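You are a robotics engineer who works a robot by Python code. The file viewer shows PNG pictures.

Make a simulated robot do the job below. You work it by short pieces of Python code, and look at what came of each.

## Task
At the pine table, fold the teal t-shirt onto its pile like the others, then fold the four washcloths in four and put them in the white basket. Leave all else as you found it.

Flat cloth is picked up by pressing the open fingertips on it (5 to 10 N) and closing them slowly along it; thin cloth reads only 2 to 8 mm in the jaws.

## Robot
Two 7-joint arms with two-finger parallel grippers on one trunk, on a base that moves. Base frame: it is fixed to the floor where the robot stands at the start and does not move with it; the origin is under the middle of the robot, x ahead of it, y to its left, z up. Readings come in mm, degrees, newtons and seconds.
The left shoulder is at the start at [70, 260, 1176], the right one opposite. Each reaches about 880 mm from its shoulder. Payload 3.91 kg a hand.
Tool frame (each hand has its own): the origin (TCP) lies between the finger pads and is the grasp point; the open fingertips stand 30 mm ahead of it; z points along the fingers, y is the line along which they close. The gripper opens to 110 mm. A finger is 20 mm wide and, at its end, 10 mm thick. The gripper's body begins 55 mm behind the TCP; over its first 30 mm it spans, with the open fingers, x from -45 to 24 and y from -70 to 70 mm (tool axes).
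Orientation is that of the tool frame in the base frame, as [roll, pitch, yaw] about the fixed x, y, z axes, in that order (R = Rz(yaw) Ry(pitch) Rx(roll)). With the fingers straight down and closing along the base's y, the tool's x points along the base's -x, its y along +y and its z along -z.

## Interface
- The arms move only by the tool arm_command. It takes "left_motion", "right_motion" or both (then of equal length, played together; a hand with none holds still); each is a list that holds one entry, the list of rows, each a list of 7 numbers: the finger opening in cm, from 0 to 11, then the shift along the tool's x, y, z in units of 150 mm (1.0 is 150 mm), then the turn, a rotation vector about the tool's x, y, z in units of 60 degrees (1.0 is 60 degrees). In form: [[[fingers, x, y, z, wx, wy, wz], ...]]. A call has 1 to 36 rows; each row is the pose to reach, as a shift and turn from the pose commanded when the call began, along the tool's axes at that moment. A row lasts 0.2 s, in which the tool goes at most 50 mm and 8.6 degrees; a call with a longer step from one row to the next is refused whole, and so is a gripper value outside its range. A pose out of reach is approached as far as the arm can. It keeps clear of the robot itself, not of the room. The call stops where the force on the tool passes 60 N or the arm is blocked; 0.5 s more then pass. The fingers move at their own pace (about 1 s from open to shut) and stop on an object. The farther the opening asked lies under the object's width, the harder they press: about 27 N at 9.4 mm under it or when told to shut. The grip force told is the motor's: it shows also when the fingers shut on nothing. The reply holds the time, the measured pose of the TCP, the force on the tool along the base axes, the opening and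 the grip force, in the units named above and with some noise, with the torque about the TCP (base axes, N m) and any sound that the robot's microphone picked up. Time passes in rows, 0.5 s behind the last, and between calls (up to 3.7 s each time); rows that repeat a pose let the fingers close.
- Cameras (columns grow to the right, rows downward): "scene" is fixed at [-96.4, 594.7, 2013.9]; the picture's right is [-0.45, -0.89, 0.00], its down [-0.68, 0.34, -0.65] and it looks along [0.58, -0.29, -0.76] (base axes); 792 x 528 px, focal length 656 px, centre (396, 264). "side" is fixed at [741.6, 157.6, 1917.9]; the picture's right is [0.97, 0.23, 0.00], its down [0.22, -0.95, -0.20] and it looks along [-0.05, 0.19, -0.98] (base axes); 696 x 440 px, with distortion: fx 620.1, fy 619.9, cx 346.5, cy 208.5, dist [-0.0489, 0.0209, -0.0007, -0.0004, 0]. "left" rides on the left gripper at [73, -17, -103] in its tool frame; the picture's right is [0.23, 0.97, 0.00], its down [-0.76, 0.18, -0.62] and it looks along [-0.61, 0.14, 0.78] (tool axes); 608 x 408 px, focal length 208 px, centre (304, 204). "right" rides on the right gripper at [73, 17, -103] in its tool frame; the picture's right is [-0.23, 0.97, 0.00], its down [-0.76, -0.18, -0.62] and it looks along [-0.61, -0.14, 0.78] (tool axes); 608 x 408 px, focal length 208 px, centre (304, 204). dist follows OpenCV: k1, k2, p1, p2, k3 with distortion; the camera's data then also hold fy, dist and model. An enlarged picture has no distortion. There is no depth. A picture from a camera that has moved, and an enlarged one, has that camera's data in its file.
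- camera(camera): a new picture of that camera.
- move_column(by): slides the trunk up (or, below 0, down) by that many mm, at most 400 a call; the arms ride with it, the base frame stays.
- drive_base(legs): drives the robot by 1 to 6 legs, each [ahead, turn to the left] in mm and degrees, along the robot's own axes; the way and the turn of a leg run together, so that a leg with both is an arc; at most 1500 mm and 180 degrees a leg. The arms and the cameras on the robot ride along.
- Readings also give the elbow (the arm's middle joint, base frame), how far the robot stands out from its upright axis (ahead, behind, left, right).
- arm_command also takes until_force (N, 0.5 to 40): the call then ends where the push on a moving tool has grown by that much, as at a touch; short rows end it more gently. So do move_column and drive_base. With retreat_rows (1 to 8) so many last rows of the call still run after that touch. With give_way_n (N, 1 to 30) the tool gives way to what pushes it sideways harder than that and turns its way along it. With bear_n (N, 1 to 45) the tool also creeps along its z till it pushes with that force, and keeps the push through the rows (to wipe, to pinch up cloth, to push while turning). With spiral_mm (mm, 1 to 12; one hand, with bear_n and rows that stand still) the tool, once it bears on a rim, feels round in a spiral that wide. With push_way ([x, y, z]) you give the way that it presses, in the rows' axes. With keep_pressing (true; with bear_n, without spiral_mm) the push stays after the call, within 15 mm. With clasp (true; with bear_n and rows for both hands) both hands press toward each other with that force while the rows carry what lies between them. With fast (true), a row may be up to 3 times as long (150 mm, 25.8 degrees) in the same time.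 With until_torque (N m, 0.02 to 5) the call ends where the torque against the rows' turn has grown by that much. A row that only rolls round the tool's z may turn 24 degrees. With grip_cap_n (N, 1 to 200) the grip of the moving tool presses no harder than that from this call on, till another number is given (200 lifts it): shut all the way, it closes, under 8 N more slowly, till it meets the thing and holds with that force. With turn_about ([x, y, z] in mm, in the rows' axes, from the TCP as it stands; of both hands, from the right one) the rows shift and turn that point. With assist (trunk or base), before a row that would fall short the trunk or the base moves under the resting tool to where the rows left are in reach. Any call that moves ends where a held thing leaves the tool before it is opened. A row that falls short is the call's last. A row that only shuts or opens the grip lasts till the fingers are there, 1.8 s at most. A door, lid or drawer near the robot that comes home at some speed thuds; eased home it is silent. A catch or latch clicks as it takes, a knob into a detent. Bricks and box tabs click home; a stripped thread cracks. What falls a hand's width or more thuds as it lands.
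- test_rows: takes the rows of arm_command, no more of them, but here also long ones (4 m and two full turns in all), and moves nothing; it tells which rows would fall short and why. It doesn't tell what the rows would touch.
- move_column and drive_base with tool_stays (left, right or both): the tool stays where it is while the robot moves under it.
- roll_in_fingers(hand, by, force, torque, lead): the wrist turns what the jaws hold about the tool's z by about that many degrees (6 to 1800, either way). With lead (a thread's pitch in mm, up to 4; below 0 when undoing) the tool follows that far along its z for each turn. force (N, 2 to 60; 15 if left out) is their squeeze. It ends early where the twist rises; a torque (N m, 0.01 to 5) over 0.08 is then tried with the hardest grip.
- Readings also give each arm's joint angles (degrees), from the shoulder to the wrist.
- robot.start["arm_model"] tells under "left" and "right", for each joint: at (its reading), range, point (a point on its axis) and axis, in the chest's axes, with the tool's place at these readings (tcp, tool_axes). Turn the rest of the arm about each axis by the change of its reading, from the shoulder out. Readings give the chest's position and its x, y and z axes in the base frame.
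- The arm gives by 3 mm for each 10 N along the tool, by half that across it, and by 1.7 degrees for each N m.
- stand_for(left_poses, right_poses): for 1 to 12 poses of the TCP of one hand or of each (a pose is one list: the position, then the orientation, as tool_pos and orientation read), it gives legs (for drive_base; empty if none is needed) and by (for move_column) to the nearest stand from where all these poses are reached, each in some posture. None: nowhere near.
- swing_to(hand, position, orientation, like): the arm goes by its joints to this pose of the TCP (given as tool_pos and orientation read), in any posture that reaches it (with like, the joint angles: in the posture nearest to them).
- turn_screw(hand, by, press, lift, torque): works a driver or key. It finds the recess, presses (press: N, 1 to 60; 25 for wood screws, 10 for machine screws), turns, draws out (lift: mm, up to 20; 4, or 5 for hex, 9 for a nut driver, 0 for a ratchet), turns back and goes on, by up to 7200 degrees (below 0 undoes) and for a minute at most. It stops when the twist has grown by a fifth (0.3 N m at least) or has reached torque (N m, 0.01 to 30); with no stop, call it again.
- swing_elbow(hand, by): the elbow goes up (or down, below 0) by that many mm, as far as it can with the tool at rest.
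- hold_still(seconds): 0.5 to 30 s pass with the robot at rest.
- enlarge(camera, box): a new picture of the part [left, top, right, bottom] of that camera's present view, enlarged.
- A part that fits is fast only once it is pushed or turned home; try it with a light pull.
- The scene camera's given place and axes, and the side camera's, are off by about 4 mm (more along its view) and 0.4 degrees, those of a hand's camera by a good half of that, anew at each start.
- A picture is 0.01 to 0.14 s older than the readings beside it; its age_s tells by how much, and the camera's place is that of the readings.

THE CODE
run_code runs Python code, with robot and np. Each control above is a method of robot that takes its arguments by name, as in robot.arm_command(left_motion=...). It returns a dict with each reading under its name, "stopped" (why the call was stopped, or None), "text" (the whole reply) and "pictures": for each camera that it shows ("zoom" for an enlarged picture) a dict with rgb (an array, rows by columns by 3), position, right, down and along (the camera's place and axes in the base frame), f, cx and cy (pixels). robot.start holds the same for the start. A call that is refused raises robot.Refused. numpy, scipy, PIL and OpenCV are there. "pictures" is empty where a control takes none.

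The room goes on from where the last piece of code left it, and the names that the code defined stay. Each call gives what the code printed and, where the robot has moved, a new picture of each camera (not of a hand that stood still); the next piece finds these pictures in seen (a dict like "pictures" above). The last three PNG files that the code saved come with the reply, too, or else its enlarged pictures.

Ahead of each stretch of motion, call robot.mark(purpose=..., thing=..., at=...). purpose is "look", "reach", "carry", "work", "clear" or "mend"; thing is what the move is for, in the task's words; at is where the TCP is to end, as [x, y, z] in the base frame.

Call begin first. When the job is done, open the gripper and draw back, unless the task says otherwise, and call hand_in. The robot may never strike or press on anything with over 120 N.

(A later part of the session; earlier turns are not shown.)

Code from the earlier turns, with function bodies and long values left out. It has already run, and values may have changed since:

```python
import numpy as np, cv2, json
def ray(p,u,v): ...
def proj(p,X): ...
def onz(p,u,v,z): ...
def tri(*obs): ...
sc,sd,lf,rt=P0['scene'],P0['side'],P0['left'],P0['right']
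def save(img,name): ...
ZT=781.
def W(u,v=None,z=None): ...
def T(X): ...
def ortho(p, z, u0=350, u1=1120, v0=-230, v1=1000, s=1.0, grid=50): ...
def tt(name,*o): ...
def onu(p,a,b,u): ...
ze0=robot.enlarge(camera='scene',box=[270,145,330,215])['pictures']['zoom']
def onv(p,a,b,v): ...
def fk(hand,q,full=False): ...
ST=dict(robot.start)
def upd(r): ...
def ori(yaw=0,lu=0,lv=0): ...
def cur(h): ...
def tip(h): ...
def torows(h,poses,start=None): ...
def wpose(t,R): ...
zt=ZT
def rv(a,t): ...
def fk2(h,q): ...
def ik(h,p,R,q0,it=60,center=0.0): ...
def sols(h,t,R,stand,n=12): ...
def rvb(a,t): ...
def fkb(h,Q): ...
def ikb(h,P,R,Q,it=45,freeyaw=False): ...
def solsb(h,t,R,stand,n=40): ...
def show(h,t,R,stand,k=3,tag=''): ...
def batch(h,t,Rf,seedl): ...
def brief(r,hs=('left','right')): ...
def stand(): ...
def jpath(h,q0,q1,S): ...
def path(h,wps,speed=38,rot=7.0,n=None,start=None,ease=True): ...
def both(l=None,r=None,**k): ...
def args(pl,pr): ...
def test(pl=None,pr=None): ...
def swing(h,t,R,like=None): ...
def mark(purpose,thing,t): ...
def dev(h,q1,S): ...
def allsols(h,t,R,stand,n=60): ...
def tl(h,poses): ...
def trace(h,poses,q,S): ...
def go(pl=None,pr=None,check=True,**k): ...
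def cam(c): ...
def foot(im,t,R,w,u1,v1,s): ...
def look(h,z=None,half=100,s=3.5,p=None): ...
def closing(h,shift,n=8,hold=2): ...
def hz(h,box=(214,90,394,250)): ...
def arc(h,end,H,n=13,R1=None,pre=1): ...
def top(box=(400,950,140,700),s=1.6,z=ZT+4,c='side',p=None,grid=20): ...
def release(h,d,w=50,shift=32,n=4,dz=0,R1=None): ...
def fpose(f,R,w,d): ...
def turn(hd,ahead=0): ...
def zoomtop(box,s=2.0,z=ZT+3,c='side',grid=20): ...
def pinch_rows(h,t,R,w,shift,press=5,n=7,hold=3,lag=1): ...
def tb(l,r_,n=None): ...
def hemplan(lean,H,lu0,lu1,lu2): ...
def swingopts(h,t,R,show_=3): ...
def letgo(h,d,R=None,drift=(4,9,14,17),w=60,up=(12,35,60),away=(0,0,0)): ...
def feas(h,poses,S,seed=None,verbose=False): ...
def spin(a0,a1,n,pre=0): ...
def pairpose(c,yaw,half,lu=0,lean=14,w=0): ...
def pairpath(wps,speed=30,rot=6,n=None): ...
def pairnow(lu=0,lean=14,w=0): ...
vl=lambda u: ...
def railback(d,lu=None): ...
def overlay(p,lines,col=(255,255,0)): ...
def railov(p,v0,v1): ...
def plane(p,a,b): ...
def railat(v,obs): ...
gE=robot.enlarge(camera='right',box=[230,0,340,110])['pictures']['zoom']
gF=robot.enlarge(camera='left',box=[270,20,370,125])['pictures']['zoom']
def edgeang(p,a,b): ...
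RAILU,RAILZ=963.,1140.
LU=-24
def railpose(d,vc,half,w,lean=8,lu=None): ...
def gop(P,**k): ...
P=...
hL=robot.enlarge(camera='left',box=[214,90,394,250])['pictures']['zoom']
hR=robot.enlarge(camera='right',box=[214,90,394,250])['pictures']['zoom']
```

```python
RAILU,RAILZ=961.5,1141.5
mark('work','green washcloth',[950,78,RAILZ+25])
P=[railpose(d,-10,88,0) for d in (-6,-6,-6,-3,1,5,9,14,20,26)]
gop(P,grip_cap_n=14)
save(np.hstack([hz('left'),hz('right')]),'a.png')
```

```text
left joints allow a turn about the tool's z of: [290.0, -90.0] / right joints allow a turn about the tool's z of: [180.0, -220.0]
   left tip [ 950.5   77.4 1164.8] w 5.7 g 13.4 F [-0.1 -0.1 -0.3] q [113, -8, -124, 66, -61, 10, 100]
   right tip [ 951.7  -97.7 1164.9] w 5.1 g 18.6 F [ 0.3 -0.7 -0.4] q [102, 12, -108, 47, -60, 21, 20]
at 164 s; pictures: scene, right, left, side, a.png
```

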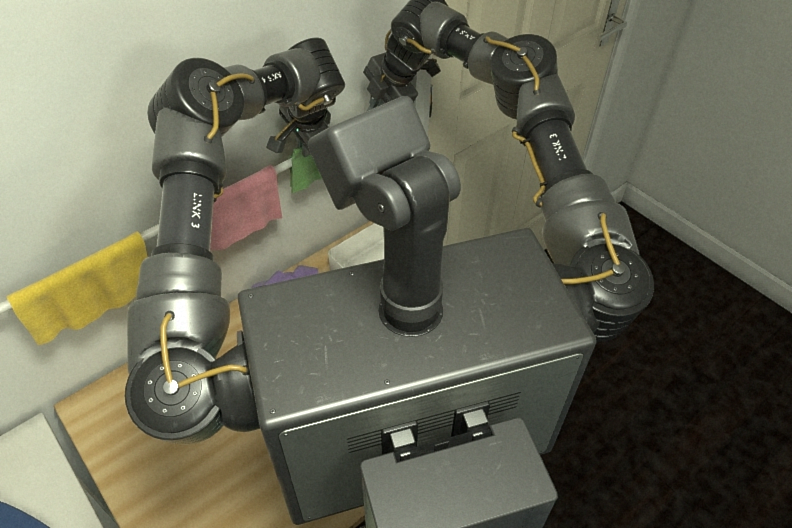

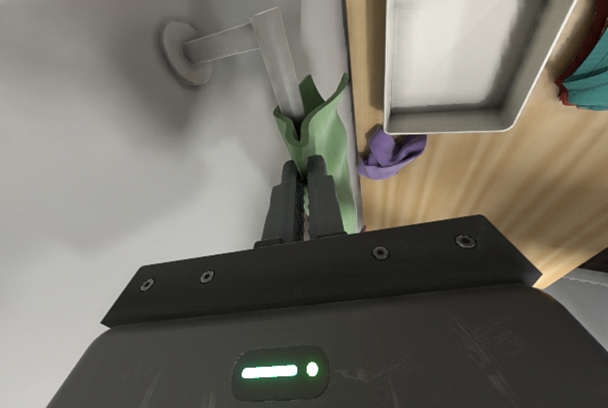

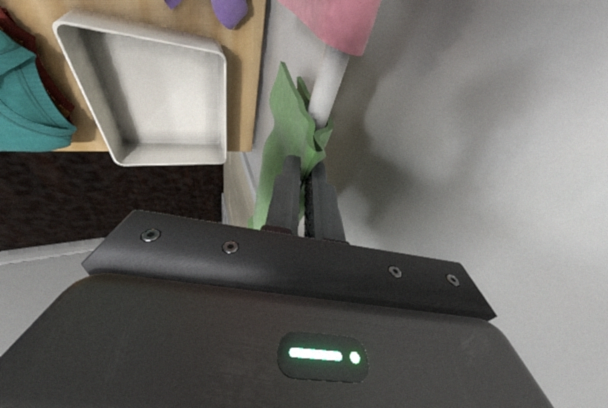

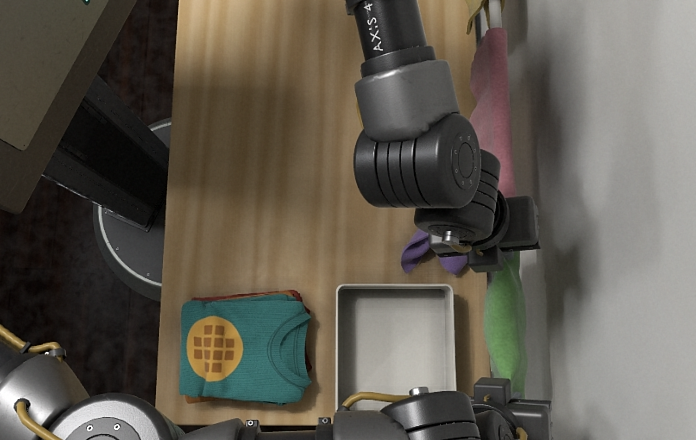

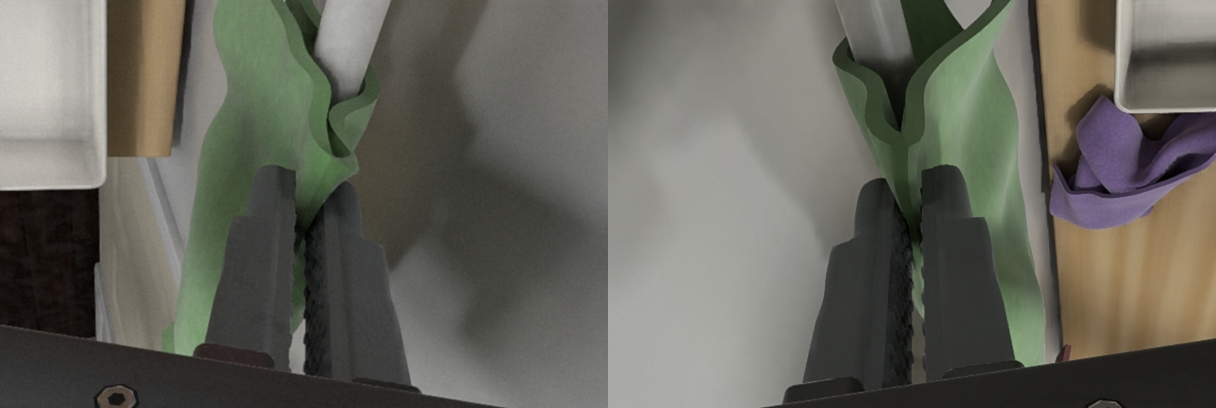

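```python
now=pairnow(LU,8);hf=now[4]+1
def layplan(now,vc,uend=620,lu=-18,mid=None,hf=89):
    return [now,[925,now[1],1225,0,hf,LU,8,0],[865,now[1]+(vc-now[1])*.15,1215,0,hf,-22,8,0],[uend+185,now[1]+(vc-now[1])*.8,1020,0,hf,-16,8,0],[uend+150,vc,905,0,hf,-14,8,0],[uend+110,vc,872,0,hf,-14,8,0],[uend+45,vc,835,0,hf,-16,8,0],[uend,vc,799,0,hf,lu,8,0]]
wp=layplan(now,218,625)
pl,pr=pairpath(wp,speed=30);test(pl,pr)
mark('carry','green washcloth',pl[-1][0]);go(pl,pr)
save(top((560,800,60,380),s=2.5,z=ZT+8),'a.png')
save(np.hstack([hz('left',(200,20,500,240)),hz('right',(110,20,410,240))]),'b.png')
```

```text
TEST 27 every row is in reach
   left joints allow a turn about the tool's z of: [330.0, -20.0] / right joints allow a turn about the tool's z of: [280.0, -230.0]
   left tip [625.1 306.8 798.6] w 5.7 g 13.4 F [-0.1 -0.6  0. ] q [62, -3, -134, 112, -76, -58, 150]
   right tip [624.4 128.4 798.3] w 5.4 g 13.9 F [ 0.2 -0.4 -0.1] q [62, 18, -120, 106, -36, -46, 47]
at 171 s; pictures: scene, right, left, side, a.png, b.png
```

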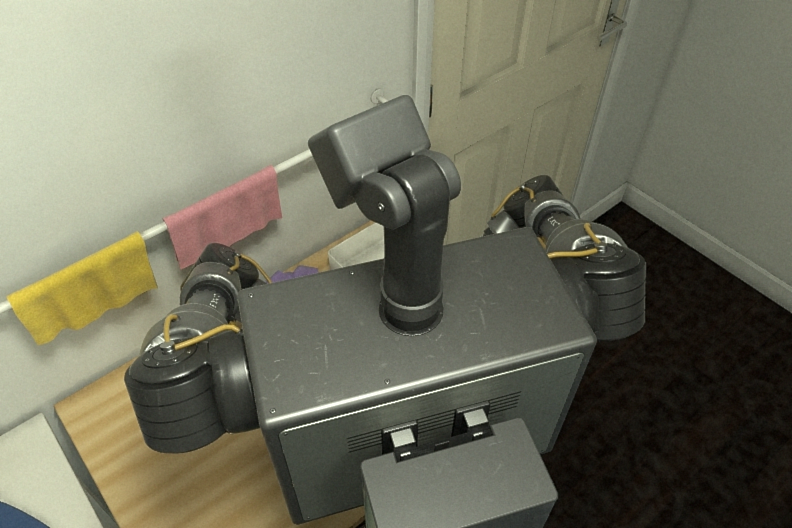

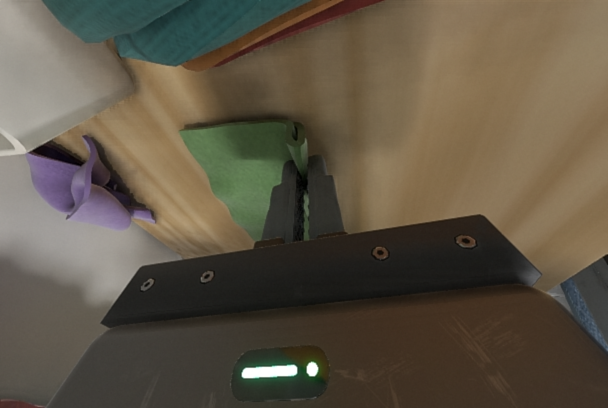

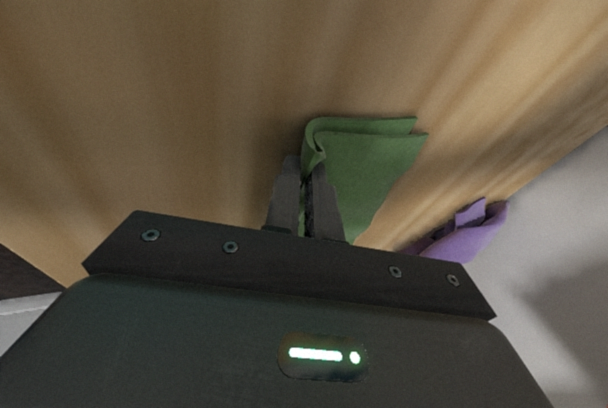

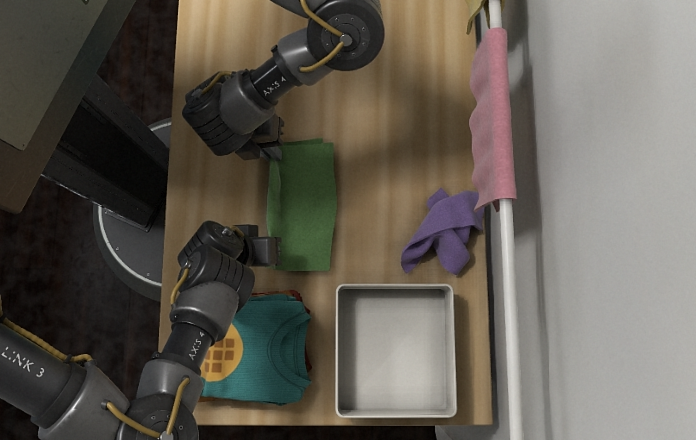

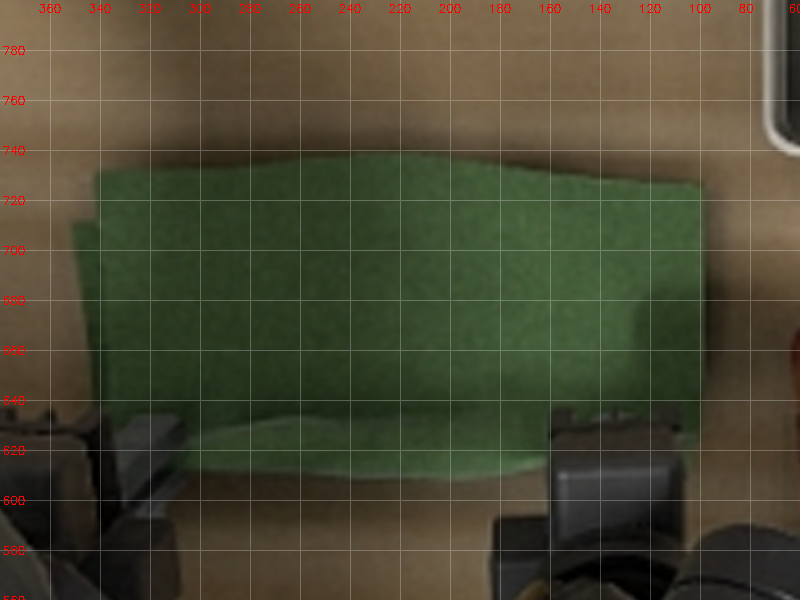

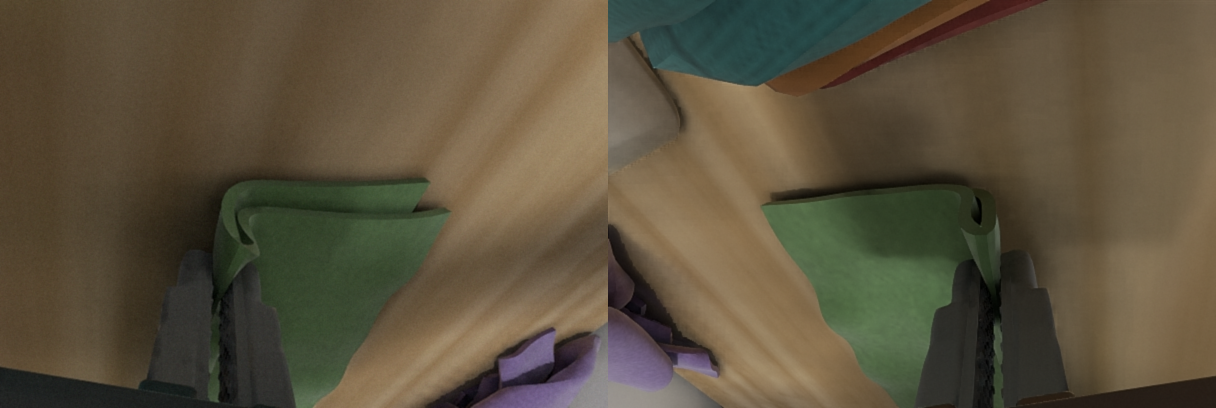

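```python
def relpair(now,d=-1,w=50):
    u,v,z,yaw,hf,lu,ln,_=now
    return [pairpose([u+d*a,v,z+b],yaw,hf,lu,ln,w*c) for a,b,c in [(3,1,.3),(8,2,.6),(13,3,.9),(16,6,1),(17,20,1),(15,42,1)]]
def chain(h,first,wps,**k):
    t,R,w=first[-1];return first+path(h,wps,start=(np.array(t)-30*R[:,2],R,w),**k)
def padto(a,b):
    n=max(len(a),len(b));return a+[a[-1]]*(n-len(a)),b+[b[-1]]*(n-len(b))
P=relpair(pairnow(-18,8))
pl=chain('left',[p[0] for p in P],[([650,370,zt+95],ori(270,-12,8),50),([680,440,zt+130],ori(270,-10,8),50)],speed=25)
pr=chain('right',[p[1] for p in P],[([625,165,zt+75],ori(130,-8,-4),64),([652,215,zt+38],ori(180),64)])
pl,pr=padto(pl,pr);test(pl,pr)
mark('clear','green washcloth',[652,215,zt+38]);go(pl,pr,grip_cap_n=200)
save(np.hstack([look('right',ZT+7,half=140,s=2.5),top((512,792,75,355),s=2.5,z=ZT+7)]),'a.png')
```

```text
TEST 22 every row is in reach
   left joints allow a turn about the tool's z of: [300.0, -50.0] / right joints allow a turn about the tool's z of: [200.0, -170.0]
   left tip [680.2 440.8 910.4] w 50.4 g 0.1 F [-0.3 -0.3 -0.1] q [77, 32, -129, 142, -66, -55, 128]
   right tip [652.5 215.2 819.5] w 63.9 g 0.0 F [-0.1 -0.3  0. ] q [72, -10, -122, 87, -61, -16, -16]
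at 176 s; pictures: scene, right, left, side, a.png
```

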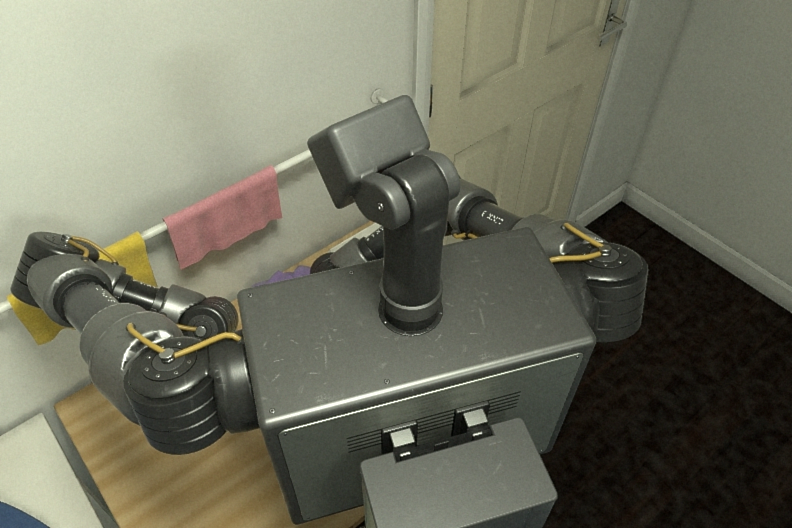

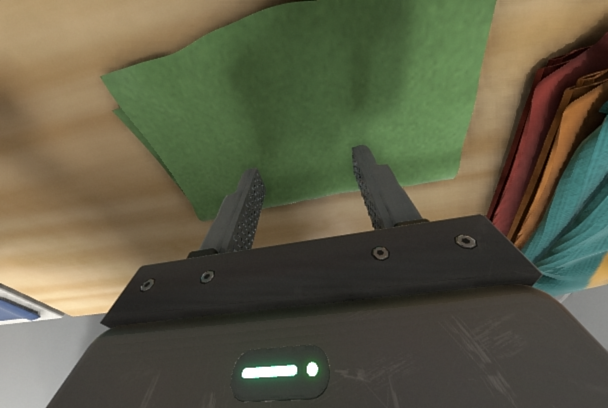

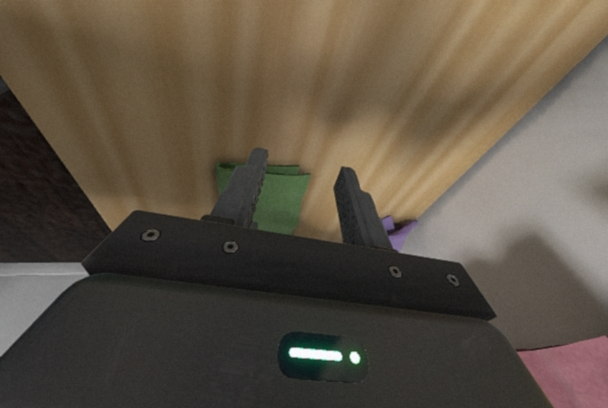

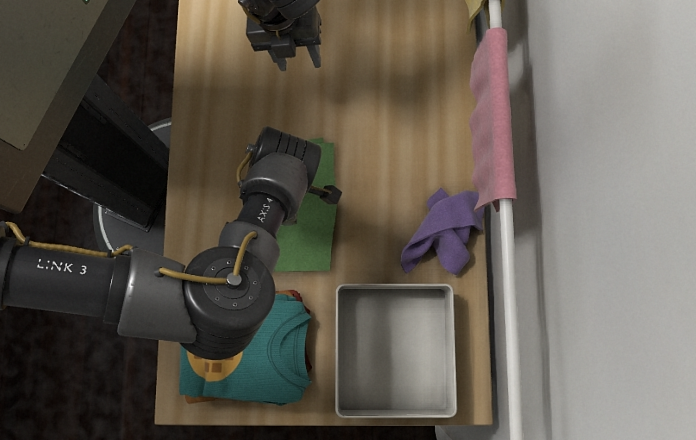

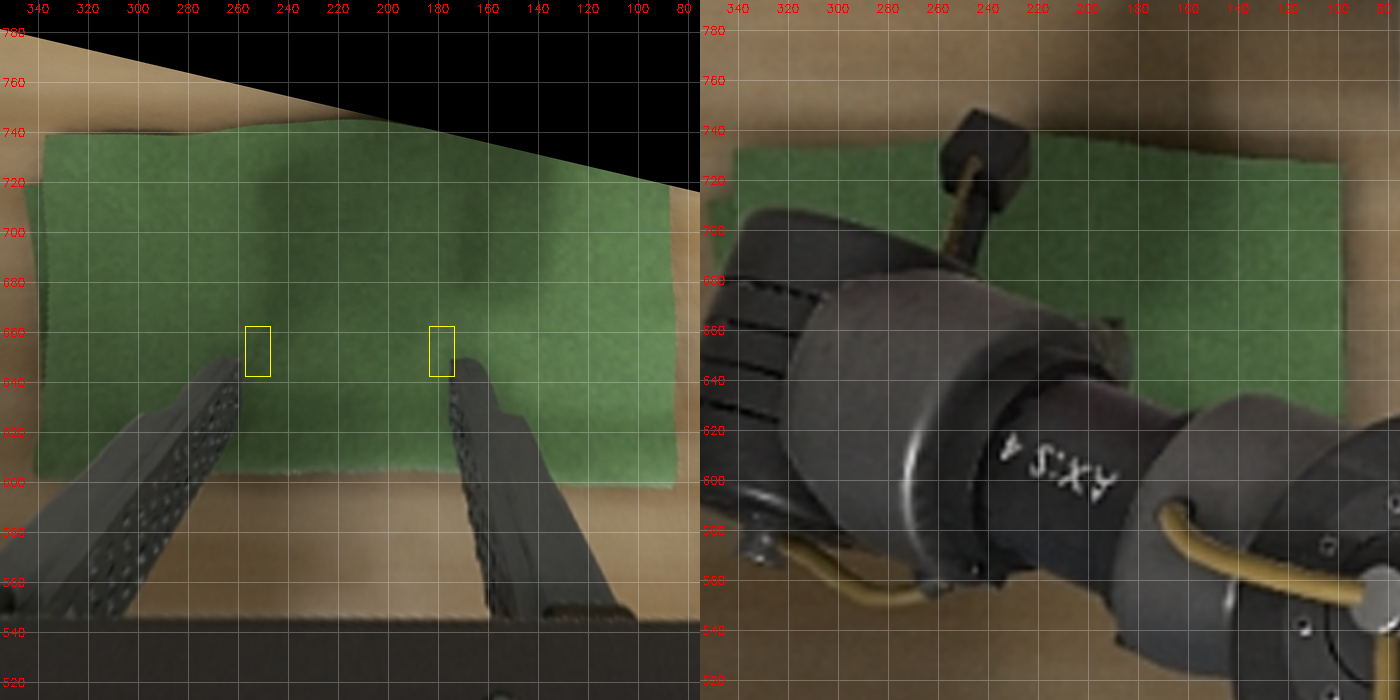

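```python
print(T(ST['left_elbow']).round())
R=ori(180)
mark('reach','green washcloth',[662,213,zt+7])
go(None,[([658,214,zt+26],R,64),([662,213,zt+15],R,64)])
mark('work','green washcloth',[662,213,zt+7])
def pinchc(t,R,w,press=4,n=9,shift=(0,0,0),last=12):
    t=np.array(t,float);sh=np.array(shift,float);ws=list(np.linspace(w,last,n+1)[1:])+[0,0]
    return [(t,R,w)]*press+[(t+sh*min(1,(i+1)/(n+1)),R,x) for i,x in enumerate(ws)]
go(None,pinchc([662,213,zt+10],R,64),bear_n=8)
save(np.hstack([hz('right',(150,0,450,240)),hz('left',(200,130,360,250))]),'a.png')
```

```text
[ 844.  585. 1271.]
   right joints allow a turn about the tool's z of: [210.0, -160.0]
   right tip [662.2 212.2 795.7] w 63.9 g 0.1 F [-0.2 -0.3  0.1] q [69, -9, -122, 82, -59, -17, -21]
   right joints allow a turn about the tool's z of: [210.0, -160.0]
   right tip [661.8 215.4 787.7] w 9.9 g 26.6 F [0.1 1.7 8.7] q [68, -10, -122, 80, -58, -17, -23]
at 182 s; pictures: scene, right, side, a.png
```

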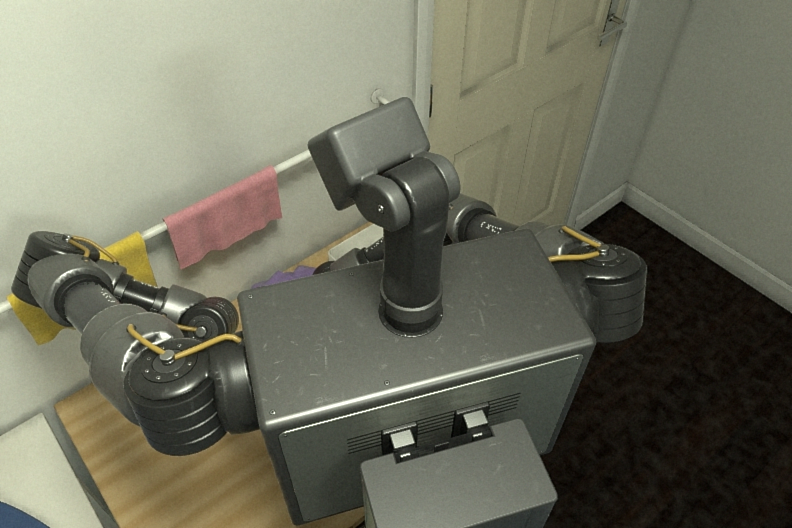

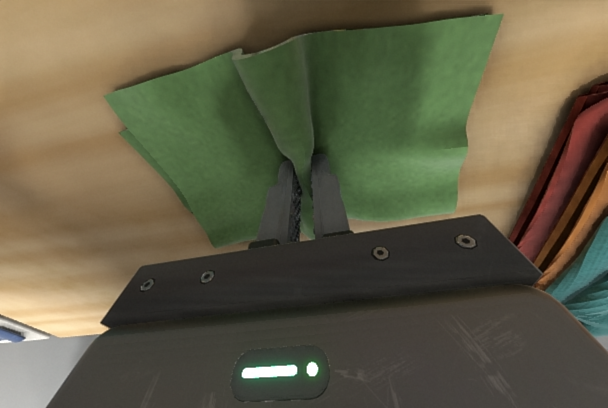

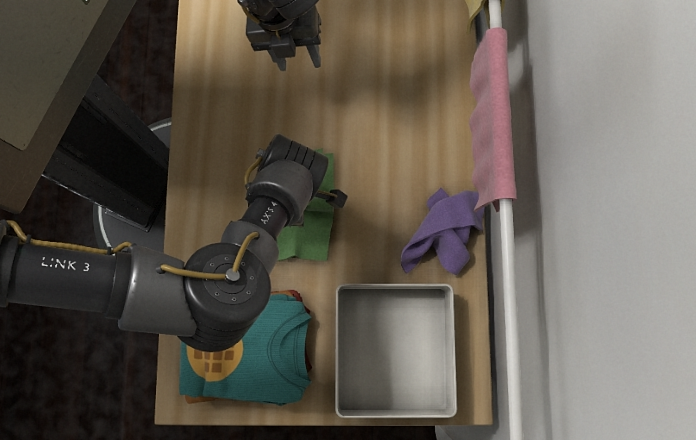

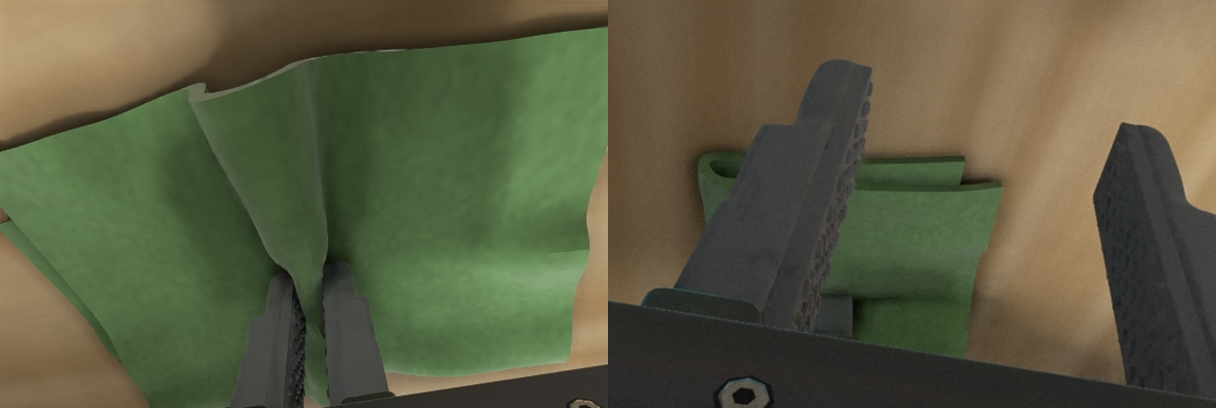

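```python
mark('carry','green washcloth',[825,110,965])
pr=path('right',[([665,214,zt+60],R,0),([700,200,zt+140],R,0),([825,112,965],ori(180,-6),0)],speed=27)
go(None,pr)
save(np.hstack([hz('right',(150,0,450,240)),cam('left')['rgb']]),'a.png')
save(robot.enlarge(camera='side',box=[320,190,480,330])['pictures']['zoom']['rgb'],'b.png')
```

```text
right joints allow a turn about the tool's z of: [220.0, -150.0]
   right tip [824.1 110.7 961.9] w 8.7 g 23.1 F [ 0.1  0.2 -0.6] q [89, -3, -113, 73, -64, 0, -36]
at 186 s; pictures: scene, right, side, a.png, b.png
```

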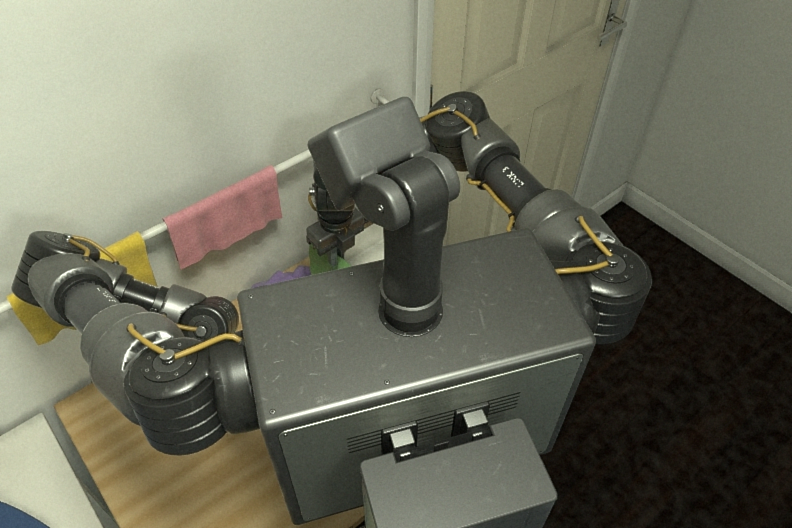

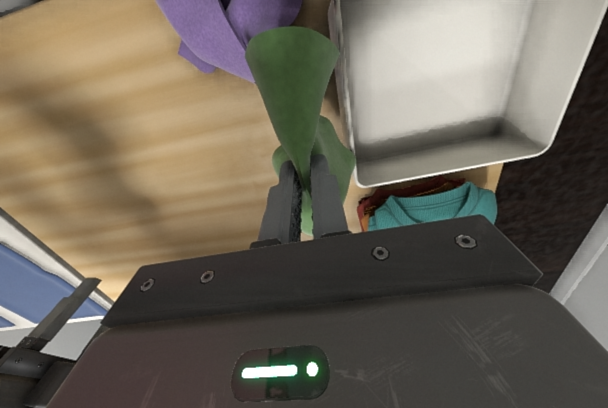

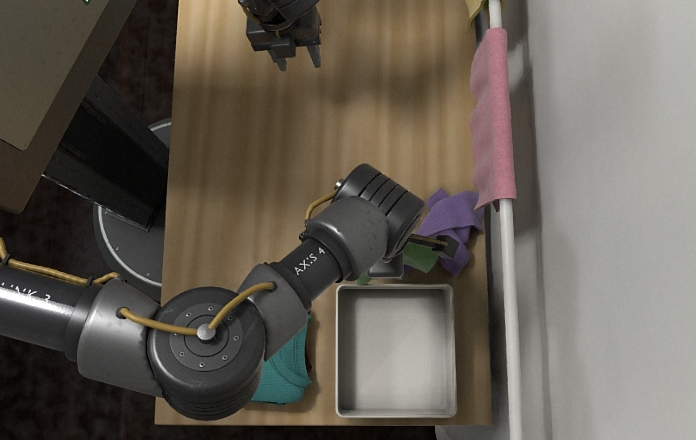

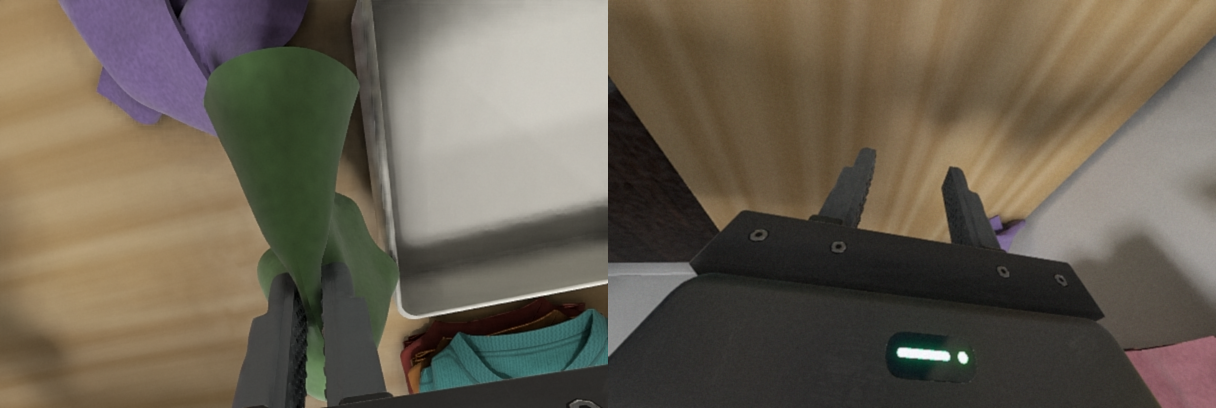

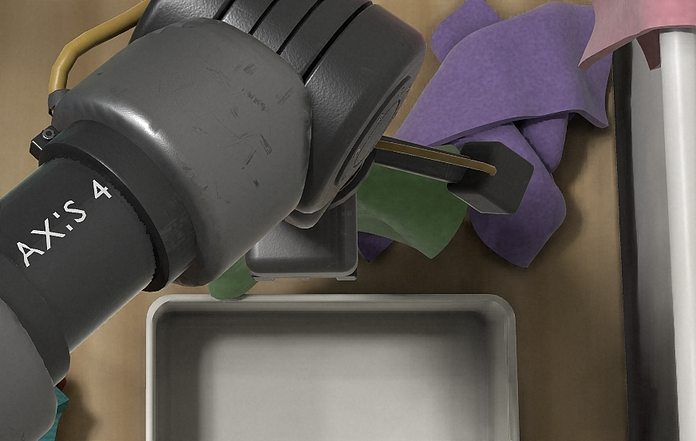

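```python
robot.enlarge(camera='scene',box=[290,215,380,290]);robot.enlarge(camera='right',box=[230,10,380,240])
```

```text
at 186 s; pictures: 311_zoom.png, 312_zoom.png
```

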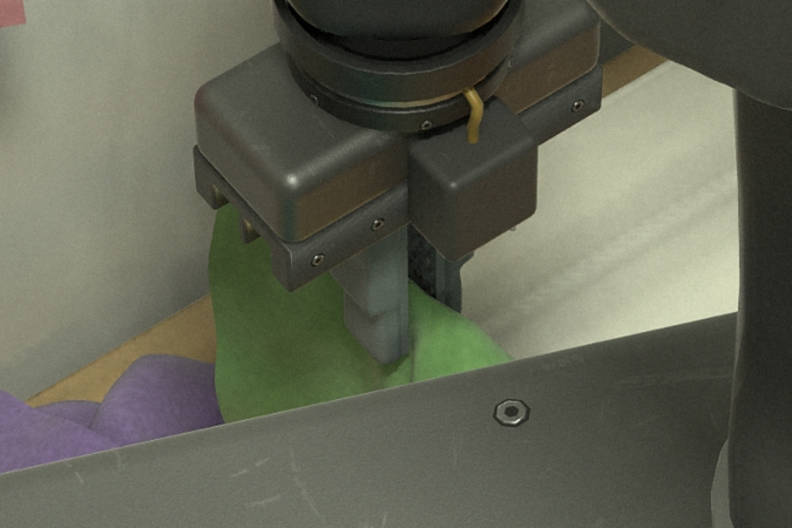

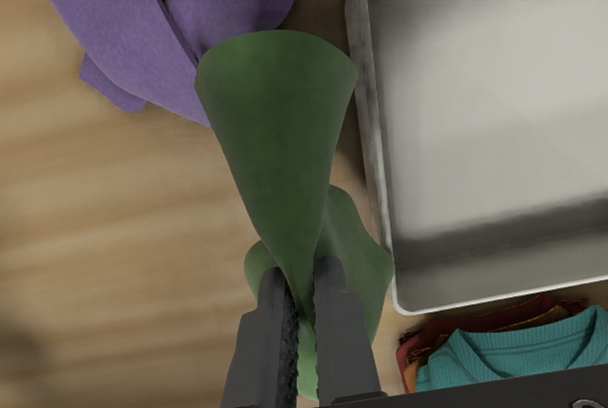

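```python
wp=[([830,55,948],ori(180,-6,0),0),([831,12,905],ori(180,-6,-3),0),([831,-18,870],ori(180,-6,-6),0),([831,-55,838],ori(180,-6,-8),0),([831,-86,812],ori(180,-6,-10),0)]
pr=path('right',wp,speed=20);test(None,pr)
mark('carry','green washcloth',wp[-1][0]);go(None,pr)
save(hz('right',(120,0,450,240)),'a.png')
save(robot.enlarge(camera='side',box=[320,270,480,430])['pictures']['zoom']['rgb'],'b.png')
```

```text
TEST 16 every row is in reach
   right joints allow a turn about the tool's z of: [250.0, -120.0]
   right tip [830.4 -86.1 811.1] w 8.7 g 23.9 F [ 0.1 -0.   0. ] q [71, 5, -127, 30, -43, 28, -70]
at 190 s; pictures: scene, right, side, a.png, b.png
```

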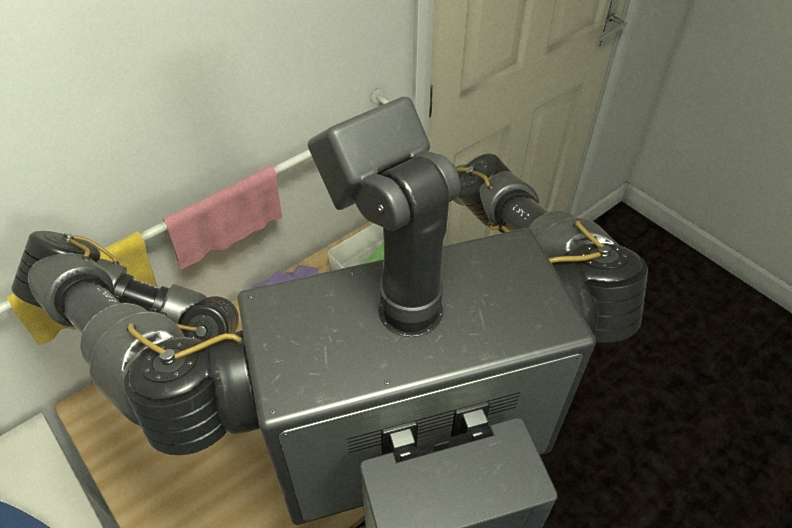

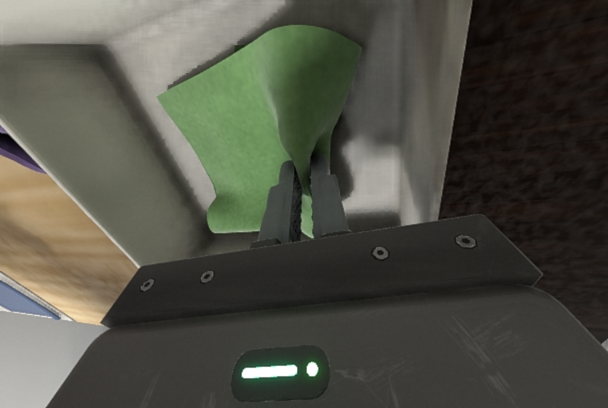

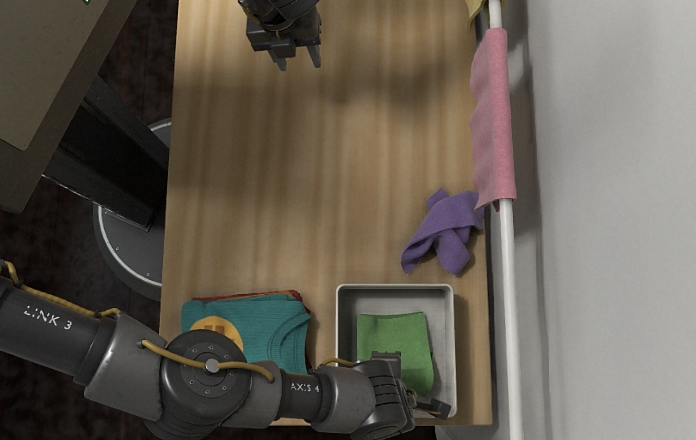

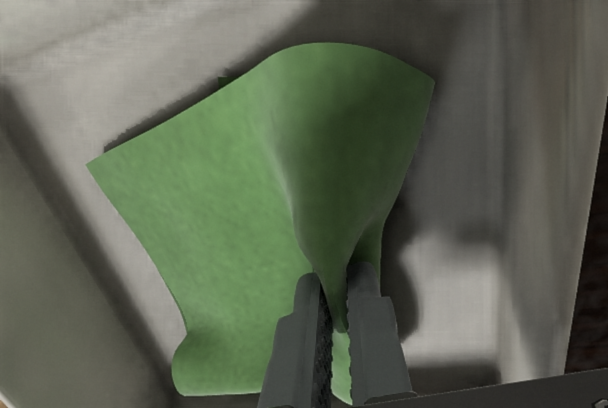

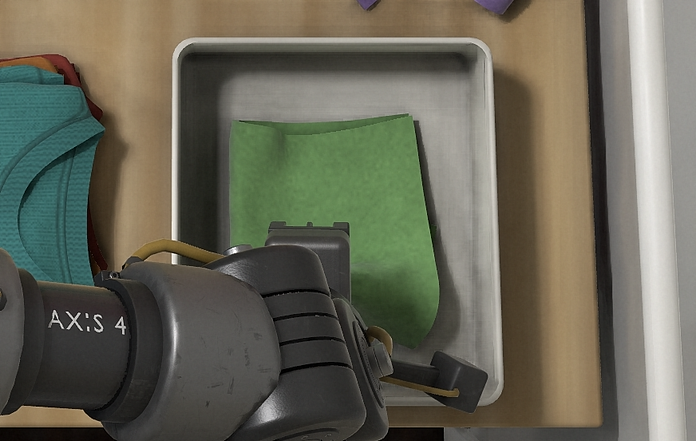

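```python
def relone(h,d,w=48):
    t=tip(h);R=cur(h)[1];d=np.array(d,float)
    return [(t+d*a+[0,0,b],R,w*c) for a,b,c in [(3,1,.4),(7,2,.7),(11,4,1),(12,12,1),(10,35,1),(5,65,1)]]
pr=chain('right',relone('right',[0,-1,0]),[([800,-60,960],ori(150,-10,-8),48),([770,-20,1090],ori(85,-20,-8),48)])
mark('clear','green washcloth',pr[-1][0]);go(None,pr)
save(robot.enlarge(camera='side',box=[320,270,480,430])['pictures']['zoom']['rgb'],'b.png')
save(hz('right',(100,0,500,260)),'a.png')
```

```text
right joints allow a turn about the tool's z of: [120.0, -230.0]
   right tip [ 770.1  -19.7 1090.5] w 48.3 g 0.0 F [ 0.1 -0.2 -0.3] q [90, 33, -90, 106, -71, -10, 54]
at 195 s; pictures: scene, right, side, b.png, a.png
```

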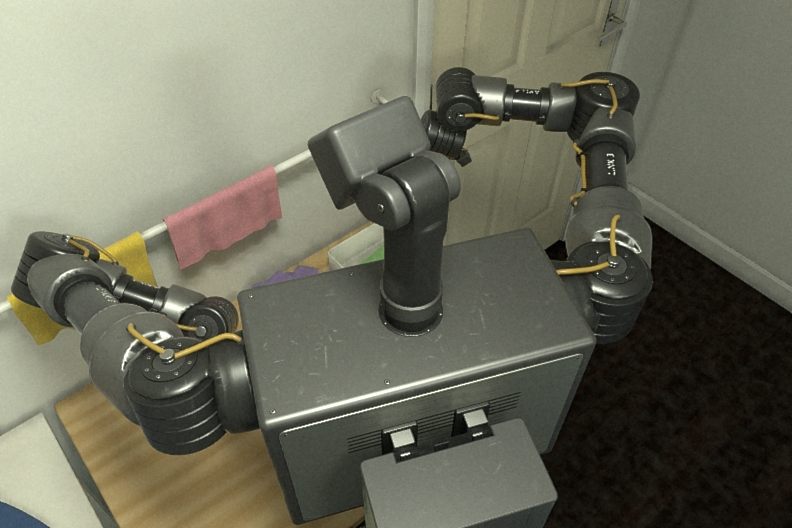

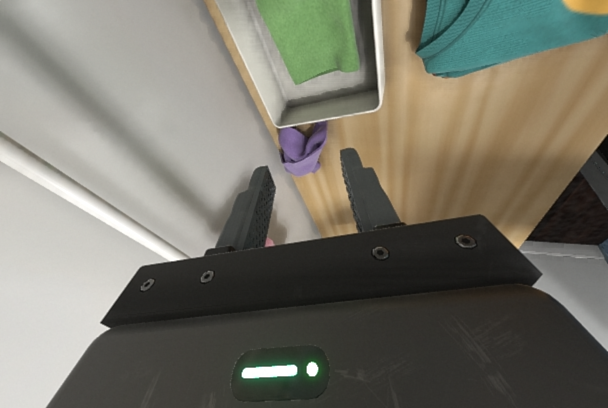

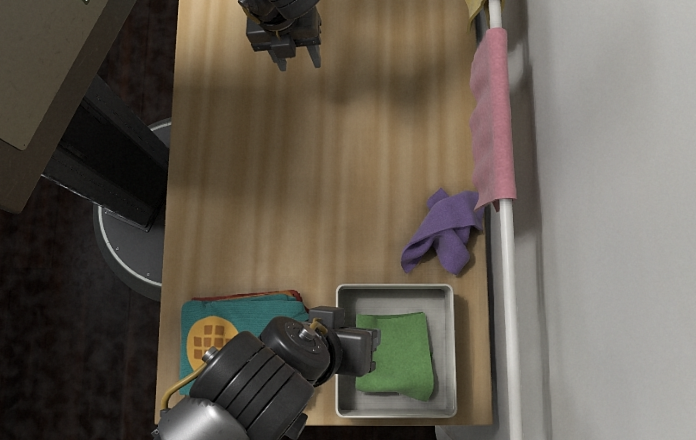

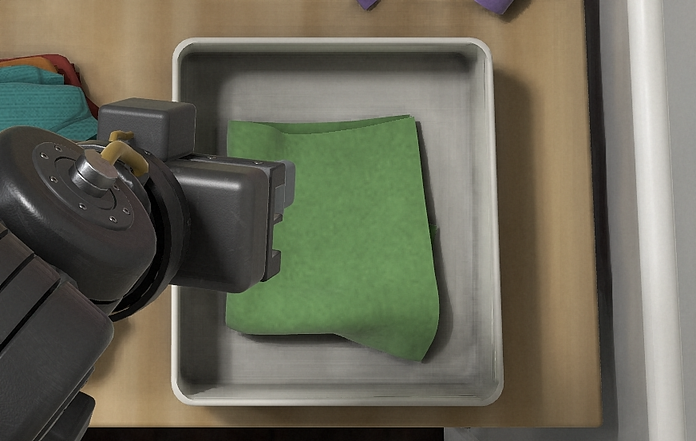

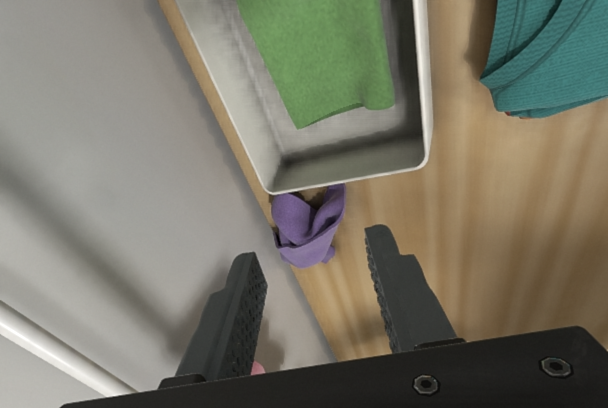

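```python
mark('reach','pink washcloth',[930,180,1195])
turn(-8)
save(robot.enlarge(camera='side',box=[330,290,460,420])['pictures']['zoom']['rgb'],'b.png')
save(hz('right',(190,40,370,170)),'a.png')
save(robot.enlarge(camera='scene',box=[320,200,460,300])['pictures']['zoom']['rgb'],'c.png')
```

```text
left tip [641.5 531.4 910.7] w 50.4 g 0.1 F [-0.1 -0.4 -0.2] q [78, 32, -129, 142, -66, -55, 128]
   right tip [ 847.   109.3 1090.5] w 48.3 g 0.0 F [ 0.6 -0.2  0.3] q [90, 33, -90, 106, -72, -10, 53]
[ 311.4  335.8 1362.8   -8.7]
at 196 s; pictures: scene, right, left, side, b.png, a.png, c.png
```

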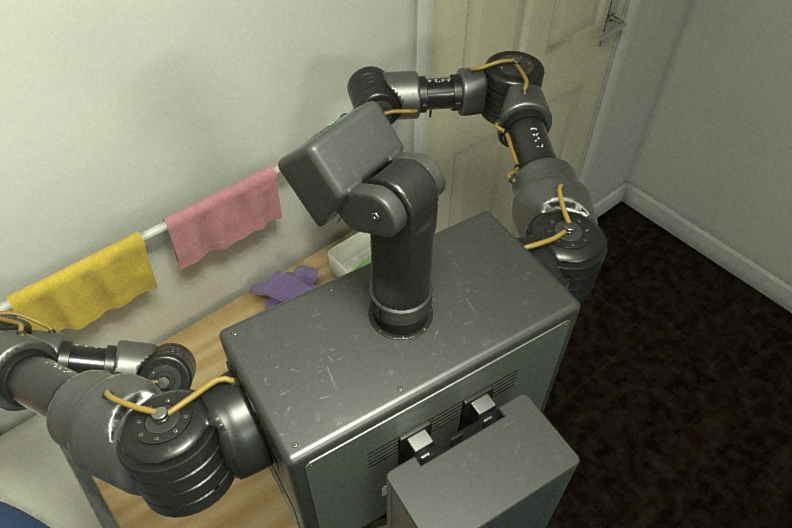

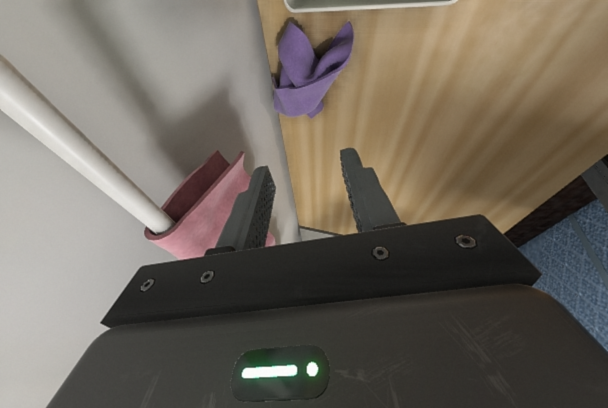

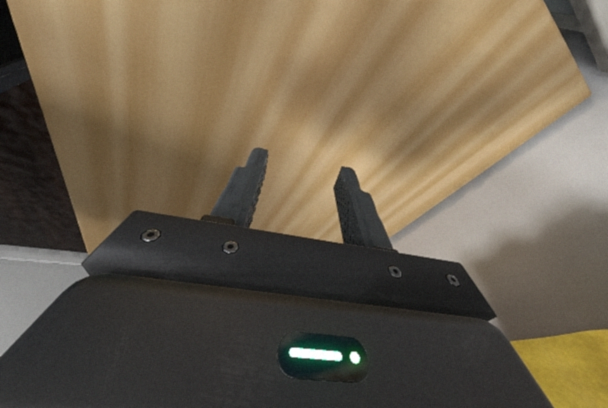

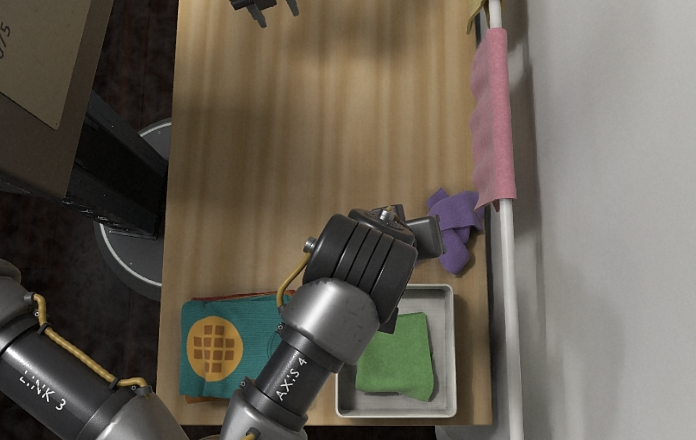

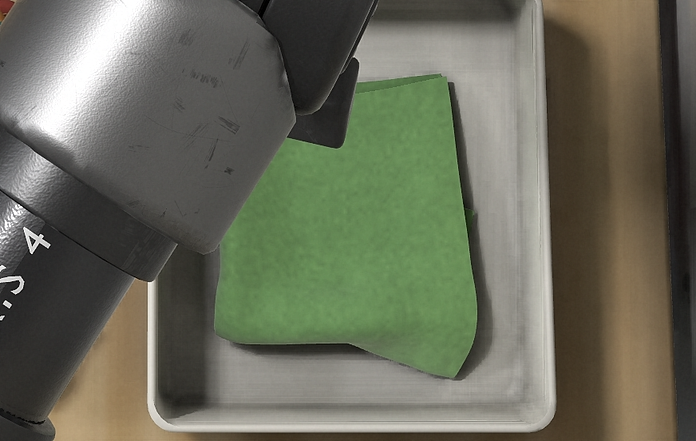

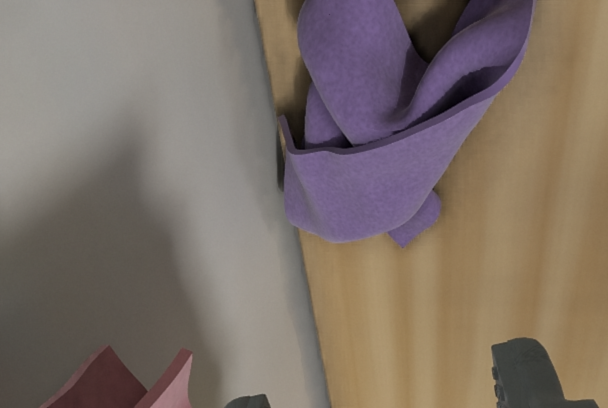

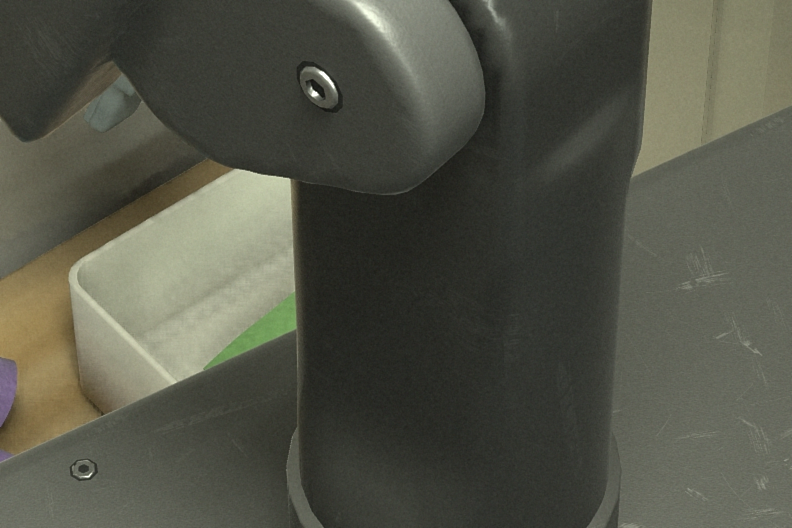

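```python
p=robot.enlarge(camera='side',box=[385,305,455,405])['pictures']['zoom']
im=p['rgb'].astype(float);im=255*(np.clip(im/200,0,1)**.75);save(cv2.resize(im,None,fx=1.8,fy=1.8,interpolation=cv2.INTER_CUBIC).clip(0,255),'a.png')
p=robot.enlarge(camera='side',box=[410,335,450,365])['pictures']['zoom'];save(p['rgb'],'b.png')
```

```text
at 196 s; pictures: a.png, b.png
```

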